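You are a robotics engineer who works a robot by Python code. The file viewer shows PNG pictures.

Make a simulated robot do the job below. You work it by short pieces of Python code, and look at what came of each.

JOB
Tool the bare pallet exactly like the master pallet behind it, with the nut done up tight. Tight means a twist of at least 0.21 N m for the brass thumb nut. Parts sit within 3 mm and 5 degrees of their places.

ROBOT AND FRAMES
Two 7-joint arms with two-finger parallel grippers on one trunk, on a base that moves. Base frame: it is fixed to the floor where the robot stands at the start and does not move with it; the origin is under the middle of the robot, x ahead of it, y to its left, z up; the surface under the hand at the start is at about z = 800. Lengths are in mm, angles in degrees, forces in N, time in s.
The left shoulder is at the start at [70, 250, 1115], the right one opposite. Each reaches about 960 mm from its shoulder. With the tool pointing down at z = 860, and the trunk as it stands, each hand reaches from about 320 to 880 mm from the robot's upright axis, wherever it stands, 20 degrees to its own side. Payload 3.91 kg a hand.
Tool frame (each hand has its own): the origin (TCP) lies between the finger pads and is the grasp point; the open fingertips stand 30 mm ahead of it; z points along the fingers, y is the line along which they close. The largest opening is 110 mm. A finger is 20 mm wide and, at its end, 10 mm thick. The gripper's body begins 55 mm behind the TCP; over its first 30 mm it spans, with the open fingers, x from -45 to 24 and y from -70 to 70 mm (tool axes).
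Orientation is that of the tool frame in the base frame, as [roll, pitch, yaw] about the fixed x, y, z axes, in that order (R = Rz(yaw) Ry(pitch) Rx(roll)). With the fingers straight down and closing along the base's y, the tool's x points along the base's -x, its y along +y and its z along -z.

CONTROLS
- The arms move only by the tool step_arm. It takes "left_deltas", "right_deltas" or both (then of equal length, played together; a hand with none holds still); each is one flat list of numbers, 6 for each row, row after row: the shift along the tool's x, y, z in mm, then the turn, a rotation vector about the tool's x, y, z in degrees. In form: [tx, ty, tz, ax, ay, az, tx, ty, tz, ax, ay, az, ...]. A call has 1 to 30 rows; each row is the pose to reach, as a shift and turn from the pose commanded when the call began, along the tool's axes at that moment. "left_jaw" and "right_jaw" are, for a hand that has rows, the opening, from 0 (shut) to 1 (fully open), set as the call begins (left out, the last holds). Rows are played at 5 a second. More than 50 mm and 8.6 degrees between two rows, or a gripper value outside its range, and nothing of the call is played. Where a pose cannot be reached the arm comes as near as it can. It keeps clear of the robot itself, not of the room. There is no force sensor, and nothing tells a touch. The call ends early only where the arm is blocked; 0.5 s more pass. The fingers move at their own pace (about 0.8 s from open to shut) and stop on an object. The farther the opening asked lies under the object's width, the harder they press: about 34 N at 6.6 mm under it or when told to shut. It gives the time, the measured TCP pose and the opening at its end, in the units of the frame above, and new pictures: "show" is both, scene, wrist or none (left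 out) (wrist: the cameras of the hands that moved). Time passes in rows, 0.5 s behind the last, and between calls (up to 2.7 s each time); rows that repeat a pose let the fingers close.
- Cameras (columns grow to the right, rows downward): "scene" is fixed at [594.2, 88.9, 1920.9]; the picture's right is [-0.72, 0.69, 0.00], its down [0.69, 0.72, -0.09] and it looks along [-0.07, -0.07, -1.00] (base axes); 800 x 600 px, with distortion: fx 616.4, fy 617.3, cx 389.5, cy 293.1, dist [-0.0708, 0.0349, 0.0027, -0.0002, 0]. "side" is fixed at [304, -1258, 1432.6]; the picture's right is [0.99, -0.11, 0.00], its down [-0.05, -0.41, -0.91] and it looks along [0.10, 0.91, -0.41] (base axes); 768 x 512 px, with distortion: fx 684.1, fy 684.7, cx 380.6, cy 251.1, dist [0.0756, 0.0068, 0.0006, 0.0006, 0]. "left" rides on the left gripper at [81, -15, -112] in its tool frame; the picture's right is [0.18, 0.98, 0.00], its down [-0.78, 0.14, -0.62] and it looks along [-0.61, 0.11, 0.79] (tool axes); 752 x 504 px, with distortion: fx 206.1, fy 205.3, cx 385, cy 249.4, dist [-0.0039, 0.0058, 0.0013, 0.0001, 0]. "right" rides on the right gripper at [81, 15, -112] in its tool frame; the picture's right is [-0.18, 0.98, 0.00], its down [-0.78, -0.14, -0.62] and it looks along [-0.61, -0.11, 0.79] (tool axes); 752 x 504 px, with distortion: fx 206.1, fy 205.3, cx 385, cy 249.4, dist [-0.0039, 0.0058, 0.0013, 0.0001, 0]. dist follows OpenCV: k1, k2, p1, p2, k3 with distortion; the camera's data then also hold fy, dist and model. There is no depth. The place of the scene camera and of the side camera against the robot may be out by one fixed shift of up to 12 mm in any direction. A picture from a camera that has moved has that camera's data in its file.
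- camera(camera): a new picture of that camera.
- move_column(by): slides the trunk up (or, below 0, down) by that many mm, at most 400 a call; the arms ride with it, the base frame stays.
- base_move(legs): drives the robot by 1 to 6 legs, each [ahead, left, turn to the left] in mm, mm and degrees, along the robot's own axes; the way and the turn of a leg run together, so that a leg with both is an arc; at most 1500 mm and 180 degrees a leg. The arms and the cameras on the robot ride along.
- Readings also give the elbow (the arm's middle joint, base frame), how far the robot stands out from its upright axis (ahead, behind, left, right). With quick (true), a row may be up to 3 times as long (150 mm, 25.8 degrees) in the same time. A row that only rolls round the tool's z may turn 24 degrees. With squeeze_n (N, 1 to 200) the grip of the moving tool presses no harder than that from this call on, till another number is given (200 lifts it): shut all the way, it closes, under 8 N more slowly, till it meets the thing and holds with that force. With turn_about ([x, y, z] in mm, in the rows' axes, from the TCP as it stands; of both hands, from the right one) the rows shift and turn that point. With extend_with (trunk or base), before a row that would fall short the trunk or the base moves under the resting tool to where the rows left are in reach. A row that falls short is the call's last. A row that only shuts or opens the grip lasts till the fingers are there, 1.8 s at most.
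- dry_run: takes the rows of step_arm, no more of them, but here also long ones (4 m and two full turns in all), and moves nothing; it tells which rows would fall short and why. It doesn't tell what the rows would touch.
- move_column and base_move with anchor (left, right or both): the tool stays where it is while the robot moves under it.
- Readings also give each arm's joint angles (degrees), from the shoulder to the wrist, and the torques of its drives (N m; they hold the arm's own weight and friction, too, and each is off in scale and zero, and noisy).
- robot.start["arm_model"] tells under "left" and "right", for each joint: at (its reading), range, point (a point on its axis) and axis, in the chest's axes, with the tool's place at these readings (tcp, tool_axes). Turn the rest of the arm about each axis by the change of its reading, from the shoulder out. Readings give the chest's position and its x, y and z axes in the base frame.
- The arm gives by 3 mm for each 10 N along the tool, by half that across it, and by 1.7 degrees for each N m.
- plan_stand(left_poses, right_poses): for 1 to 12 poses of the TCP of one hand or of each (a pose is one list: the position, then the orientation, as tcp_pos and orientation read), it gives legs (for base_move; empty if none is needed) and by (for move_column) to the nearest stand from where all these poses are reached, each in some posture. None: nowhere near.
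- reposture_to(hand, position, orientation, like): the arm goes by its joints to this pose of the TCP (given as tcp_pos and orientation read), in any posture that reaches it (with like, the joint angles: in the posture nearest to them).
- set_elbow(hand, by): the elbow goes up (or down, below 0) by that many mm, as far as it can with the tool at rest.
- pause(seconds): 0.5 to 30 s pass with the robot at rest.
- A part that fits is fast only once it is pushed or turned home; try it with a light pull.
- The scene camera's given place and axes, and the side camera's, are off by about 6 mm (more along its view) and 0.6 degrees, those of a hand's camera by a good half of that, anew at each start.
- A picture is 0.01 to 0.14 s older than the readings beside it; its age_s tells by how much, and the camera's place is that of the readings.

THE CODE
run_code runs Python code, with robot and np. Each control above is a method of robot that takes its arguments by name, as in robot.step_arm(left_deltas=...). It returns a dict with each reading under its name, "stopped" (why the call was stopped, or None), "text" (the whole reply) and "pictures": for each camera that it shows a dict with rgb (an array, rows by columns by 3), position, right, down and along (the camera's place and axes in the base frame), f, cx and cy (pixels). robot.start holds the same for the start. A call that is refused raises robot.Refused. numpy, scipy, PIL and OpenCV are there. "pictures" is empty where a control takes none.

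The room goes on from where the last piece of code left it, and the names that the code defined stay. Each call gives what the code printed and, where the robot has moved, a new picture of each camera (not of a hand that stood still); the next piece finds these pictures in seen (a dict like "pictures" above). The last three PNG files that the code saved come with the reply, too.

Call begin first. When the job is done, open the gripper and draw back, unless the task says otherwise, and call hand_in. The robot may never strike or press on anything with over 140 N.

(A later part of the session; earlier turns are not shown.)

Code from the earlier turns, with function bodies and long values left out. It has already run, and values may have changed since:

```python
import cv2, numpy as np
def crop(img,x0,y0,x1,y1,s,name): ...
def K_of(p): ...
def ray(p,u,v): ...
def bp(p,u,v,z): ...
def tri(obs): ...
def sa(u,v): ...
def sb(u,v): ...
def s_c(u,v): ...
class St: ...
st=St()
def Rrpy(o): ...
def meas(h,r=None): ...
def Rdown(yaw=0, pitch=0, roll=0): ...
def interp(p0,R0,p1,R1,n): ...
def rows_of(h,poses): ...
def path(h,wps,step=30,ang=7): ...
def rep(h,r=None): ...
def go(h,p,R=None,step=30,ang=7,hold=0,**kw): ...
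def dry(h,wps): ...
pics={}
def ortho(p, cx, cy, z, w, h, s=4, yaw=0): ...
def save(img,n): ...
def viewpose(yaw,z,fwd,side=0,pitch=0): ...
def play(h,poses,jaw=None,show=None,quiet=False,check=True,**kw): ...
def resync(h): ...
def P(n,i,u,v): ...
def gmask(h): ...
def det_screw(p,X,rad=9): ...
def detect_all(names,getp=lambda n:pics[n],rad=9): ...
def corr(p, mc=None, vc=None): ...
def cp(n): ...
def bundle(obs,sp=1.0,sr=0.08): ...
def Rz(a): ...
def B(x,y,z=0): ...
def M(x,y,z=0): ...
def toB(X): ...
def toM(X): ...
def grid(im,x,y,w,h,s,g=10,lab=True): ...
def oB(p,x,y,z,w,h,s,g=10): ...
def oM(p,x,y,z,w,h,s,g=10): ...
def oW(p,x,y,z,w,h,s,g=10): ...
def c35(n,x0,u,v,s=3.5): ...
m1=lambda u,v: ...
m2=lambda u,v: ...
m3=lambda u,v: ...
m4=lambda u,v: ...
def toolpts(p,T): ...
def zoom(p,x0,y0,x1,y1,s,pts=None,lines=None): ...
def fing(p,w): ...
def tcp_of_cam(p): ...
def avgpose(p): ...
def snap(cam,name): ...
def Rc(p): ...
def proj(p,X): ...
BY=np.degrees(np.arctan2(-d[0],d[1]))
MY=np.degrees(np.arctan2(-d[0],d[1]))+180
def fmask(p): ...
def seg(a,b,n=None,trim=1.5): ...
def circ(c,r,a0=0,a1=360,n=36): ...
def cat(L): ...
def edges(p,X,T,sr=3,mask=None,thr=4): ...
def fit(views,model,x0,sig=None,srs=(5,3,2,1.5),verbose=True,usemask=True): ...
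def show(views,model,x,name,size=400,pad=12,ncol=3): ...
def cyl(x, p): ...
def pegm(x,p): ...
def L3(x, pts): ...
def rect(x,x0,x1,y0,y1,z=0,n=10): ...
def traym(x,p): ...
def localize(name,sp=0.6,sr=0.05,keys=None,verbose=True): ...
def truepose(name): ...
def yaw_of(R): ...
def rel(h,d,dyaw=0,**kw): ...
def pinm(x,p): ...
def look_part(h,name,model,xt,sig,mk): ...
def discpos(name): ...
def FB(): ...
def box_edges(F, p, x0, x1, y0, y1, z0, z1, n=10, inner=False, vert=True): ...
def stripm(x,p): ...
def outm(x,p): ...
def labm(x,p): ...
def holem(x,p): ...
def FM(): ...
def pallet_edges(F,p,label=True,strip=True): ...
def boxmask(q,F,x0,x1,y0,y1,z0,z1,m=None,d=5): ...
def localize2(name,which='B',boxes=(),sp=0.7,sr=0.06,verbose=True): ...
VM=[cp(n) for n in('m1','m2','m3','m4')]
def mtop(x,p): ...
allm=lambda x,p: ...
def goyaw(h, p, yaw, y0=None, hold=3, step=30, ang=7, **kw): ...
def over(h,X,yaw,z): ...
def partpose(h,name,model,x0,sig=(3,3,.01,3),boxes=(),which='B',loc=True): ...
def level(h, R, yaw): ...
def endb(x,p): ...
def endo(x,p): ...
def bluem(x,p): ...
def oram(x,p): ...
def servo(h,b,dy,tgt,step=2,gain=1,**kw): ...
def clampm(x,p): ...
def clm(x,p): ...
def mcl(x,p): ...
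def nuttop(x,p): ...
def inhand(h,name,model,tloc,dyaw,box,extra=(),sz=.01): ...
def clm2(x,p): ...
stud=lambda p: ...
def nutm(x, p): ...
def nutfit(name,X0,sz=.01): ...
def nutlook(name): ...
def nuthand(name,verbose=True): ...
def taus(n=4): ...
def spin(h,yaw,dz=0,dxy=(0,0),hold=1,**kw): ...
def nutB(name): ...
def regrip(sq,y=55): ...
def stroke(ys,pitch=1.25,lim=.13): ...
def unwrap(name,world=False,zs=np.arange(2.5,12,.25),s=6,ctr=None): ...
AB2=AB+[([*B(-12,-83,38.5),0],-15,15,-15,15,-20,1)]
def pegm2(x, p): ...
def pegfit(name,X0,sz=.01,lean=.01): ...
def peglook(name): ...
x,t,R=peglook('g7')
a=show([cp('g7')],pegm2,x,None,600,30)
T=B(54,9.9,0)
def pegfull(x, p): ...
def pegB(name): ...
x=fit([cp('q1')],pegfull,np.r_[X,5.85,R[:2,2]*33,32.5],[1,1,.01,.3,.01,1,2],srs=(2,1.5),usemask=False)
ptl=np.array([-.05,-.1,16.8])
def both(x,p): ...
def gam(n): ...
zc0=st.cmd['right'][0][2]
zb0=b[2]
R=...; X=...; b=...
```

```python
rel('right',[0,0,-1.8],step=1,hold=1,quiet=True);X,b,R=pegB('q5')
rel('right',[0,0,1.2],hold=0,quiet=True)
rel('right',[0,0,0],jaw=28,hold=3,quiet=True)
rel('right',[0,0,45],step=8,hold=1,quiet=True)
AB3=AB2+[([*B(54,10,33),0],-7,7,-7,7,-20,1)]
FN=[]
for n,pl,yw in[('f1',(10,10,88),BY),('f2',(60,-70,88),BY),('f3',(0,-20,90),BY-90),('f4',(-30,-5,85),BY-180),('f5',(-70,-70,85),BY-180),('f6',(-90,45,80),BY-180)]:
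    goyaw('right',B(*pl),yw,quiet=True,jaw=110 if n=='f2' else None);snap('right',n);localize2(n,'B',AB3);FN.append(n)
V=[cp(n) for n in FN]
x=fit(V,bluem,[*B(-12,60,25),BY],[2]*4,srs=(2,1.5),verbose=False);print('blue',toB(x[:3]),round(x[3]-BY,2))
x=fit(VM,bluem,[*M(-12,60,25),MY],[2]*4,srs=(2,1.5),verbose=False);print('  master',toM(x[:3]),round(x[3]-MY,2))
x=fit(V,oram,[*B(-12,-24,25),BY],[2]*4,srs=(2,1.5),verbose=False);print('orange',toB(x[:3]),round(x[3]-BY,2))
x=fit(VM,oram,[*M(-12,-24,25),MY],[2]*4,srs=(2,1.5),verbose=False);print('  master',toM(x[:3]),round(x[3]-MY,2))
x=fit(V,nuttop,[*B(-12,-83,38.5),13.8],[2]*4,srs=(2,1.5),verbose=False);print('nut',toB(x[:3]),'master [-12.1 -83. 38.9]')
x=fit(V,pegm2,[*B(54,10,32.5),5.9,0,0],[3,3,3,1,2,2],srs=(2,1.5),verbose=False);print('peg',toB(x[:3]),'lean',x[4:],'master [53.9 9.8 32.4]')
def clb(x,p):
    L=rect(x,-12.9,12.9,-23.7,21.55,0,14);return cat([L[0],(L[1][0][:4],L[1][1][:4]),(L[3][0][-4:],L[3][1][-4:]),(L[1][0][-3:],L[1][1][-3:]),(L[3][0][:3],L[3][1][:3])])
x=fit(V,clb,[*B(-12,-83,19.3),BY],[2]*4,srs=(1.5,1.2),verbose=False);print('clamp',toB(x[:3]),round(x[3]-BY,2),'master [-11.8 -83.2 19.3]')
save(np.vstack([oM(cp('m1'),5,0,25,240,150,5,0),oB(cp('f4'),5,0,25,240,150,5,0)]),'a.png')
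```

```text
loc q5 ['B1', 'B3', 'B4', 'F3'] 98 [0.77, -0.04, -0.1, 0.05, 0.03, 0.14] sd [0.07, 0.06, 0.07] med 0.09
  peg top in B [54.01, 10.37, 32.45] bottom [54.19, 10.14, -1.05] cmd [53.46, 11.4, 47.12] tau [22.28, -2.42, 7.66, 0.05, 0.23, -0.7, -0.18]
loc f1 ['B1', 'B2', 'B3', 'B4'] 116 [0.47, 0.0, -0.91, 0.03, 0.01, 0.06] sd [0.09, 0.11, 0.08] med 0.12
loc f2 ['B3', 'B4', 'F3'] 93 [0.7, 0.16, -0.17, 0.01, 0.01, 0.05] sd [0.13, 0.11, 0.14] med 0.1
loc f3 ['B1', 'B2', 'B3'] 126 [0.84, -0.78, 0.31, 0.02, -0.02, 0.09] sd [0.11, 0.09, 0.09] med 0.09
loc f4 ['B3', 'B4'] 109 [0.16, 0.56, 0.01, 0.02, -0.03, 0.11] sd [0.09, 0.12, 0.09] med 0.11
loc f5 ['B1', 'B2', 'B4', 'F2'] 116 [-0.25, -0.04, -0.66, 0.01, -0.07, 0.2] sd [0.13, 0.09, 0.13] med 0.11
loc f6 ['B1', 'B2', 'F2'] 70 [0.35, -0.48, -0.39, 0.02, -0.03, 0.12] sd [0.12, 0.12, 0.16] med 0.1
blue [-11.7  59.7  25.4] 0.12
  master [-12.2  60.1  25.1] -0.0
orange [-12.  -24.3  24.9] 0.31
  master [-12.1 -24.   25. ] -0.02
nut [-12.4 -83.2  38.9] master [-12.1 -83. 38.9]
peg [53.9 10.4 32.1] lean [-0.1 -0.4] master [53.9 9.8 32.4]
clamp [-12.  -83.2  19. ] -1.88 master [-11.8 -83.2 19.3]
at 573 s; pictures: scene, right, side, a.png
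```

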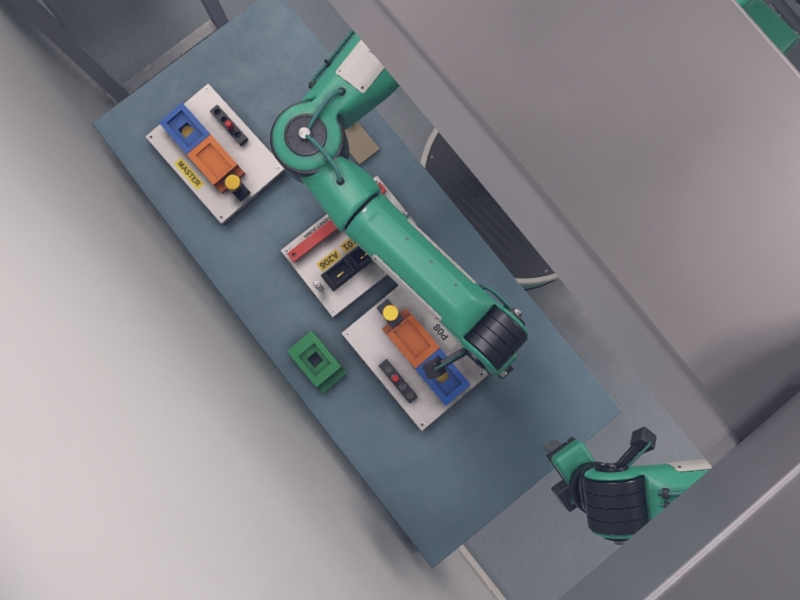

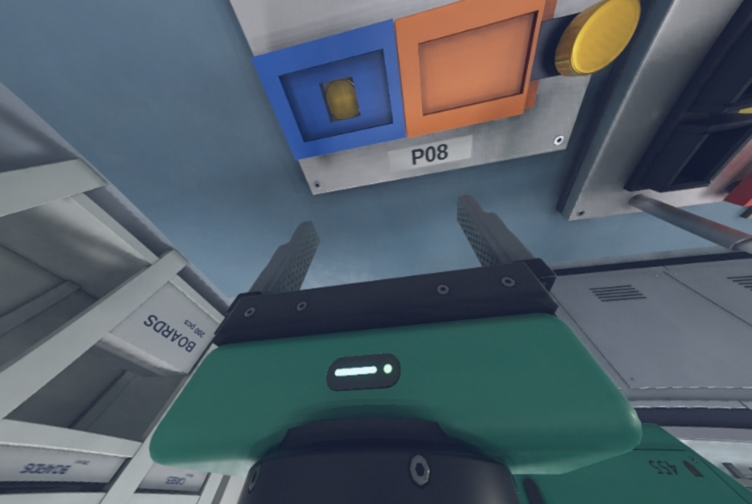

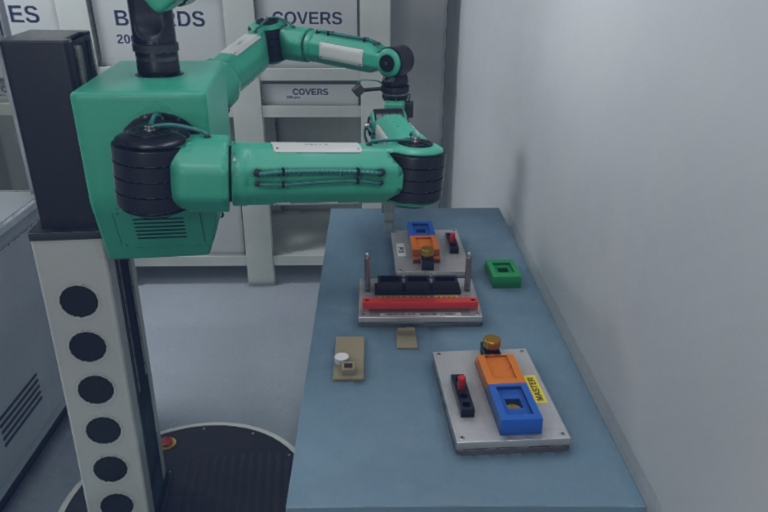

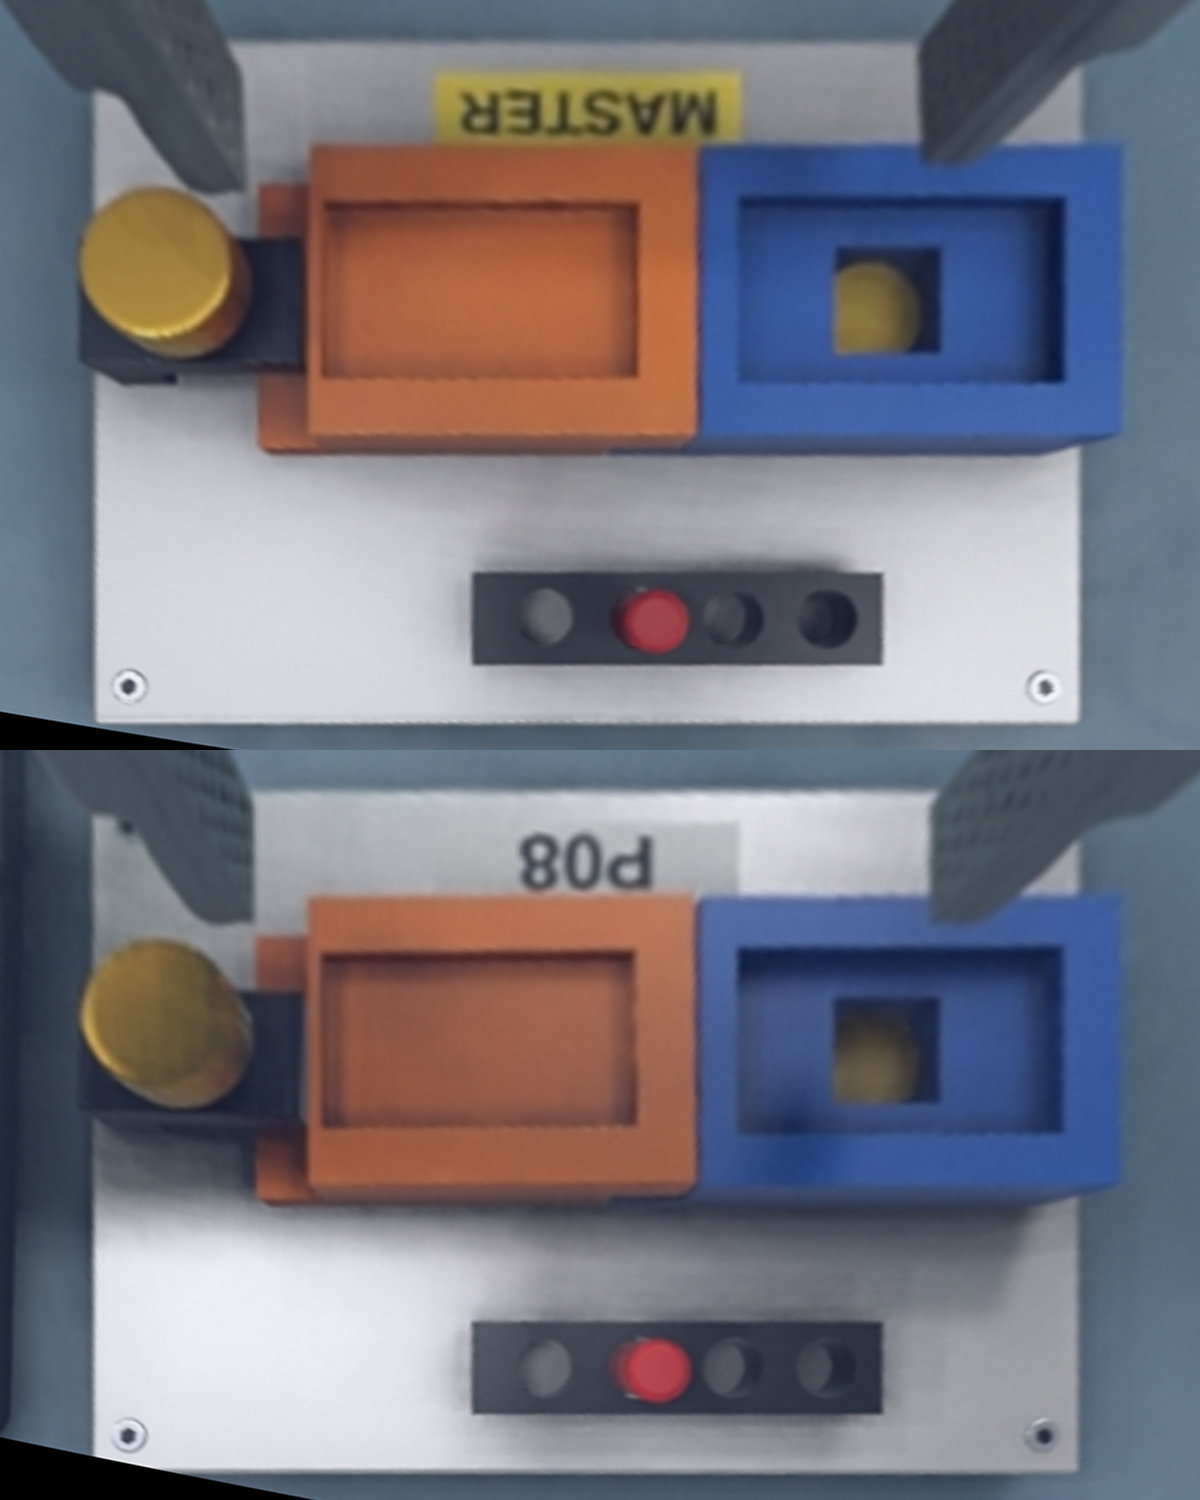

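```python
rel('right',[0,0,80],step=20,quiet=True)
goyaw('right',(400,-230,1030),0,jaw=110)
s1=snap('scene','sEnd')
save(np.hstack([oM(cp('m3'),-12,-83,19.2,70,60,6,5),oB(cp('f5'),-12,-83,19.2,70,60,6,5),oB(cp('f2'),-12,-83,19.2,70,60,6,5)]),'a.png')
save(np.hstack([cv2.resize(p['rgb'][60:520,120:580],None,fx=1.5,fy=1.5,interpolation=cv2.INTER_CUBIC) for p in(pics['s0'],s1)]),'b.png')
```

```text
Traceback (most recent call last):
  File "code73", line 3, in <module>
    goyaw('right',(400,-230,1030),0,jaw=110)
    ~~~~~^^^^^^^^^^^^^^^^^^^^^^^^^^^^^^^^^^^
  File "code30", line 6, in goyaw
    poses=path(h,w,step,ang);r=play(h,poses+[poses[-1]]*hold,**kw);st.yaw[h]=yaw;return r
                               ~~~~^^^^^^^^^^^^^^^^^^^^^^^^^^^^^^^
  File "code9", line 9, in play
    if 'every row is in reach' not in t: raise RuntimeError(t)
                                         ^^^^^^^^^^^^^^^^^^^^^
RuntimeError: right hand would fall short: row 28, 29, 30 (row 28: joint 3, 7 at its end (1 is at the shoulder); short by 3.0 mm and 68.0 degrees; another posture of the arm reaches the last pose; with extend_with the robot looks for a place from which the rows are in reach)
at 574 s; pictures: scene, right, side
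```

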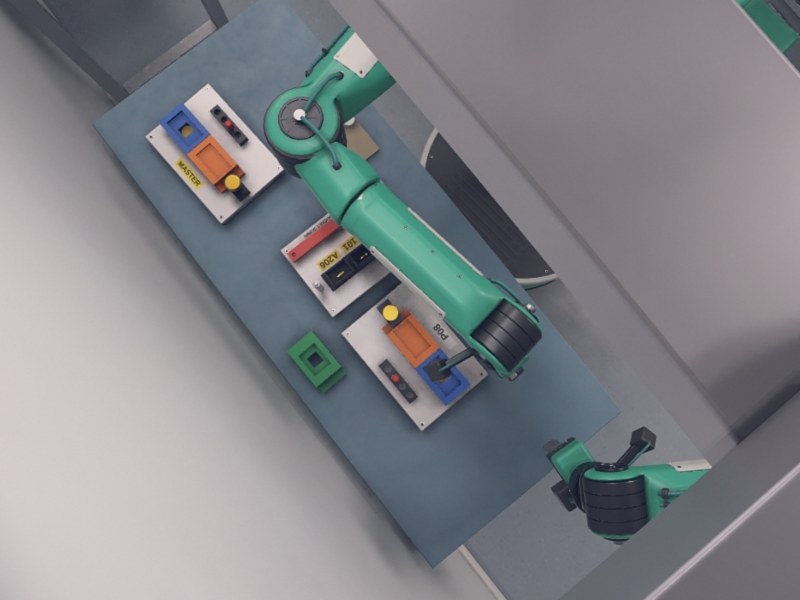

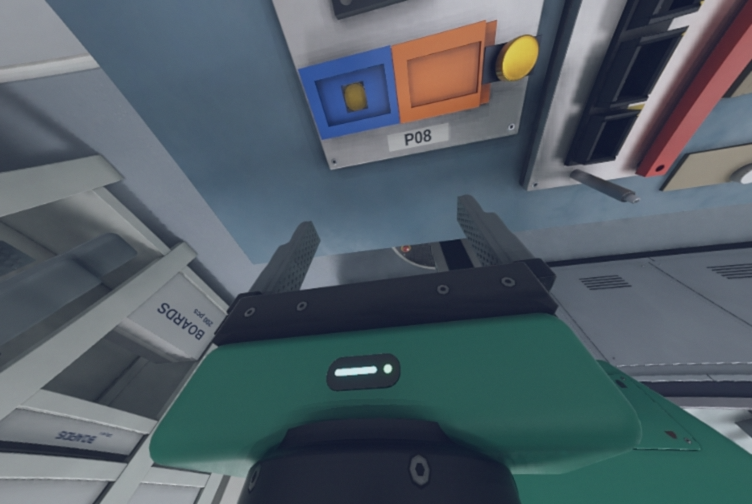

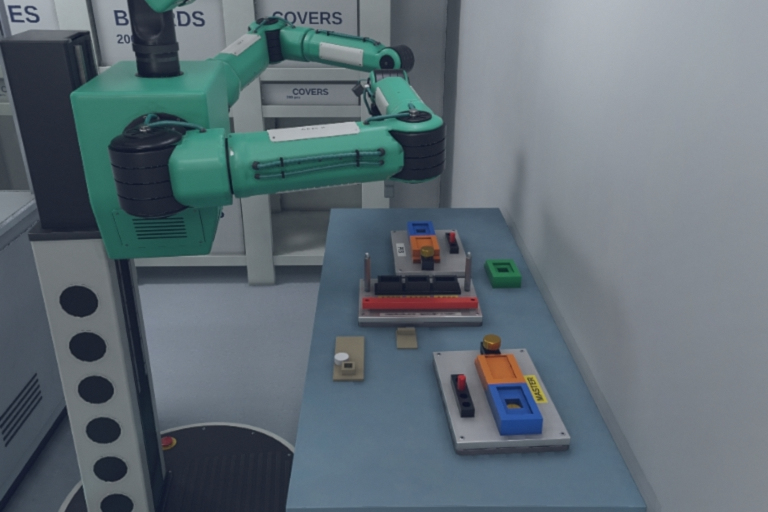

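```python
goyaw('right',(470,-50,1020),-95,jaw=110,quiet=True)
goyaw('right',(420,-330,1040),-5,jaw=110)
s1=snap('scene','sEnd')
save(np.hstack([oM(cp('m3'),-12,-83,19.2,70,60,6,5),oB(cp('f5'),-12,-83,19.2,70,60,6,5),oB(cp('f2'),-12,-83,19.2,70,60,6,5)]),'a.png')
save(np.hstack([cv2.resize(p['rgb'][60:520,120:580],None,fx=1.5,fy=1.5,interpolation=cv2.INTER_CUBIC) for p in(pics['s0'],s1)]),'b.png')
r=go('left',st.cmd['left'][0]+[0,0,10],None,jaw=110,hold=2)
```

```text
right t 582.3 pos [ 420.1 -330.5 1039.4] ori [-180.0, 0.3, 174.9] err [ 0.1 -0.5 -0.6] [-0.03, -0.3, -0.1] open 109.8 
   q [85.0, 71.5, -66.8, 129.3, -79.8, 105.1, -116.2] tau [12.49, 1.14, 7.94, -2.38, 0.01, -0.19, -0.09]  
left t 583.0 pos [ 522.9  399.1 1009.1] ori [-179.9, -0.2, 170.2] err [ 2.9 -0.9 -0.9] [-0.06, 0.21, 0.2] open 110.2 
   q [122.7, 67.6, -120.1, 109.3, 101.5, -86.7, 28.3] tau [14.99, -9.34, 9.21, -1.96, -0.24, -0.41, -0.07]
at 583 s; pictures: scene, right, left, side, a.png, b.png
```

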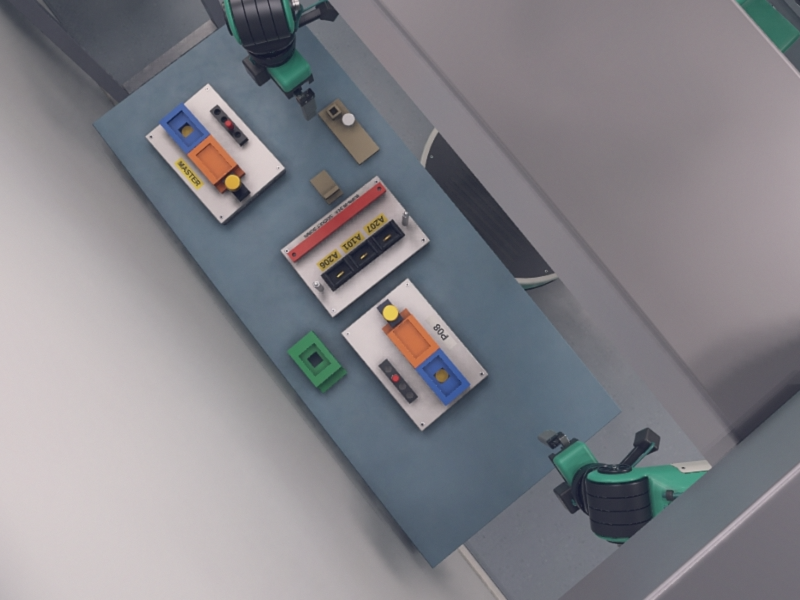

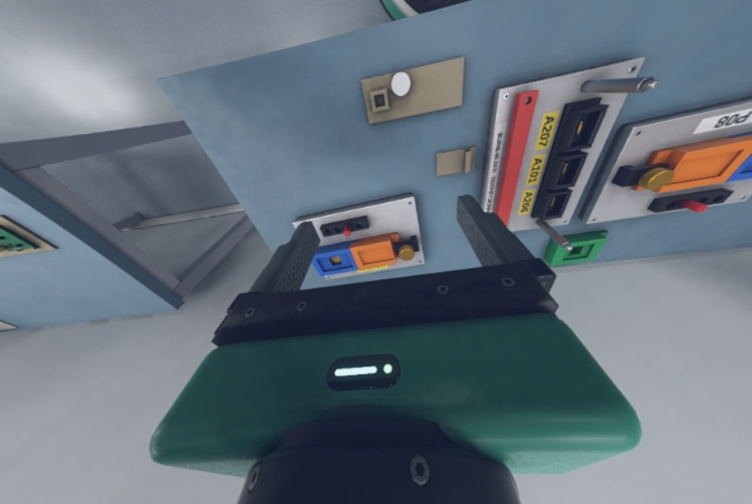

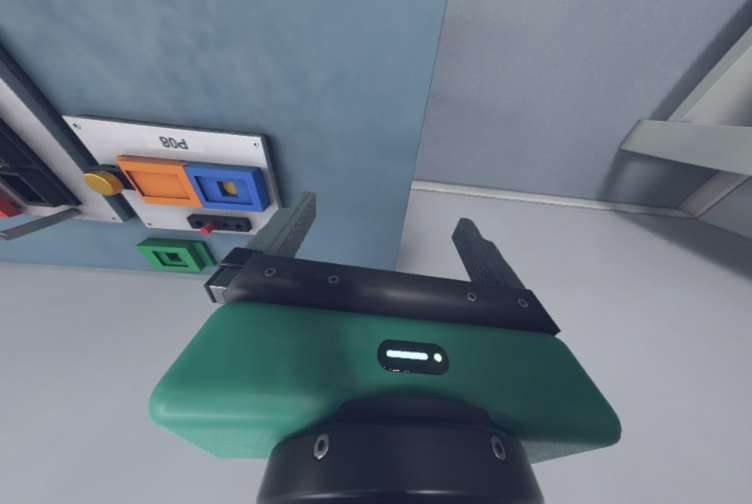

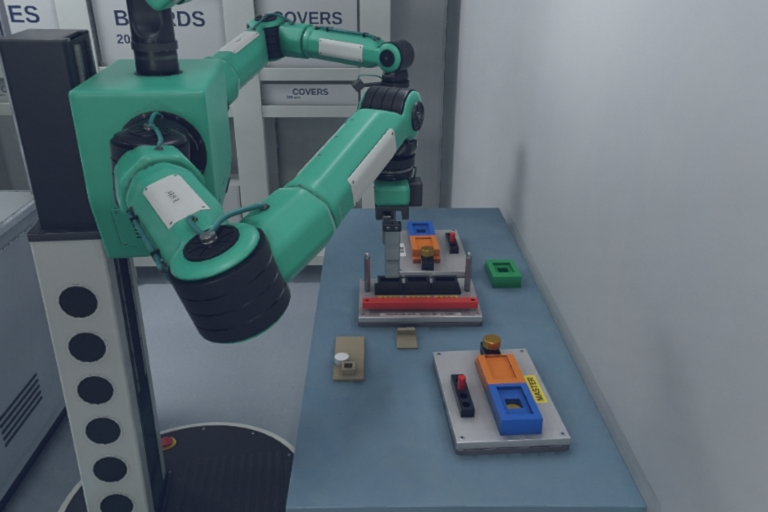

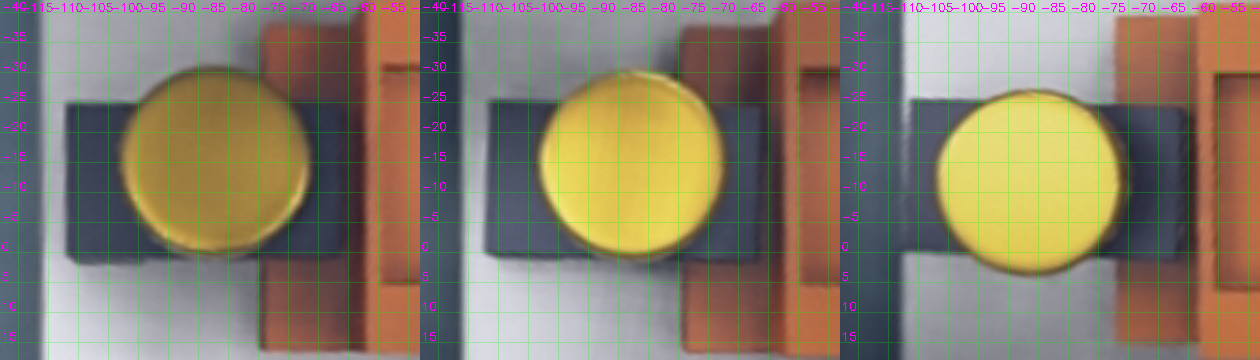

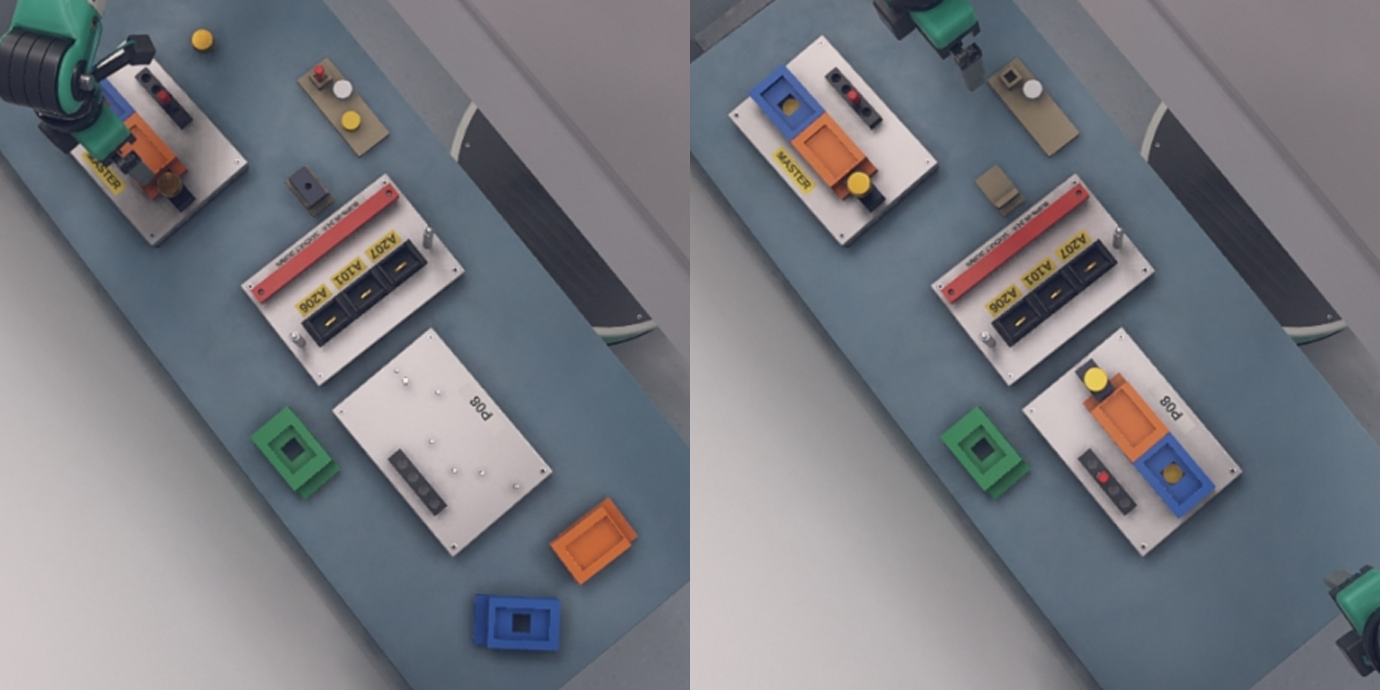

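Request:
hand_in()

```text
Handed in.
```

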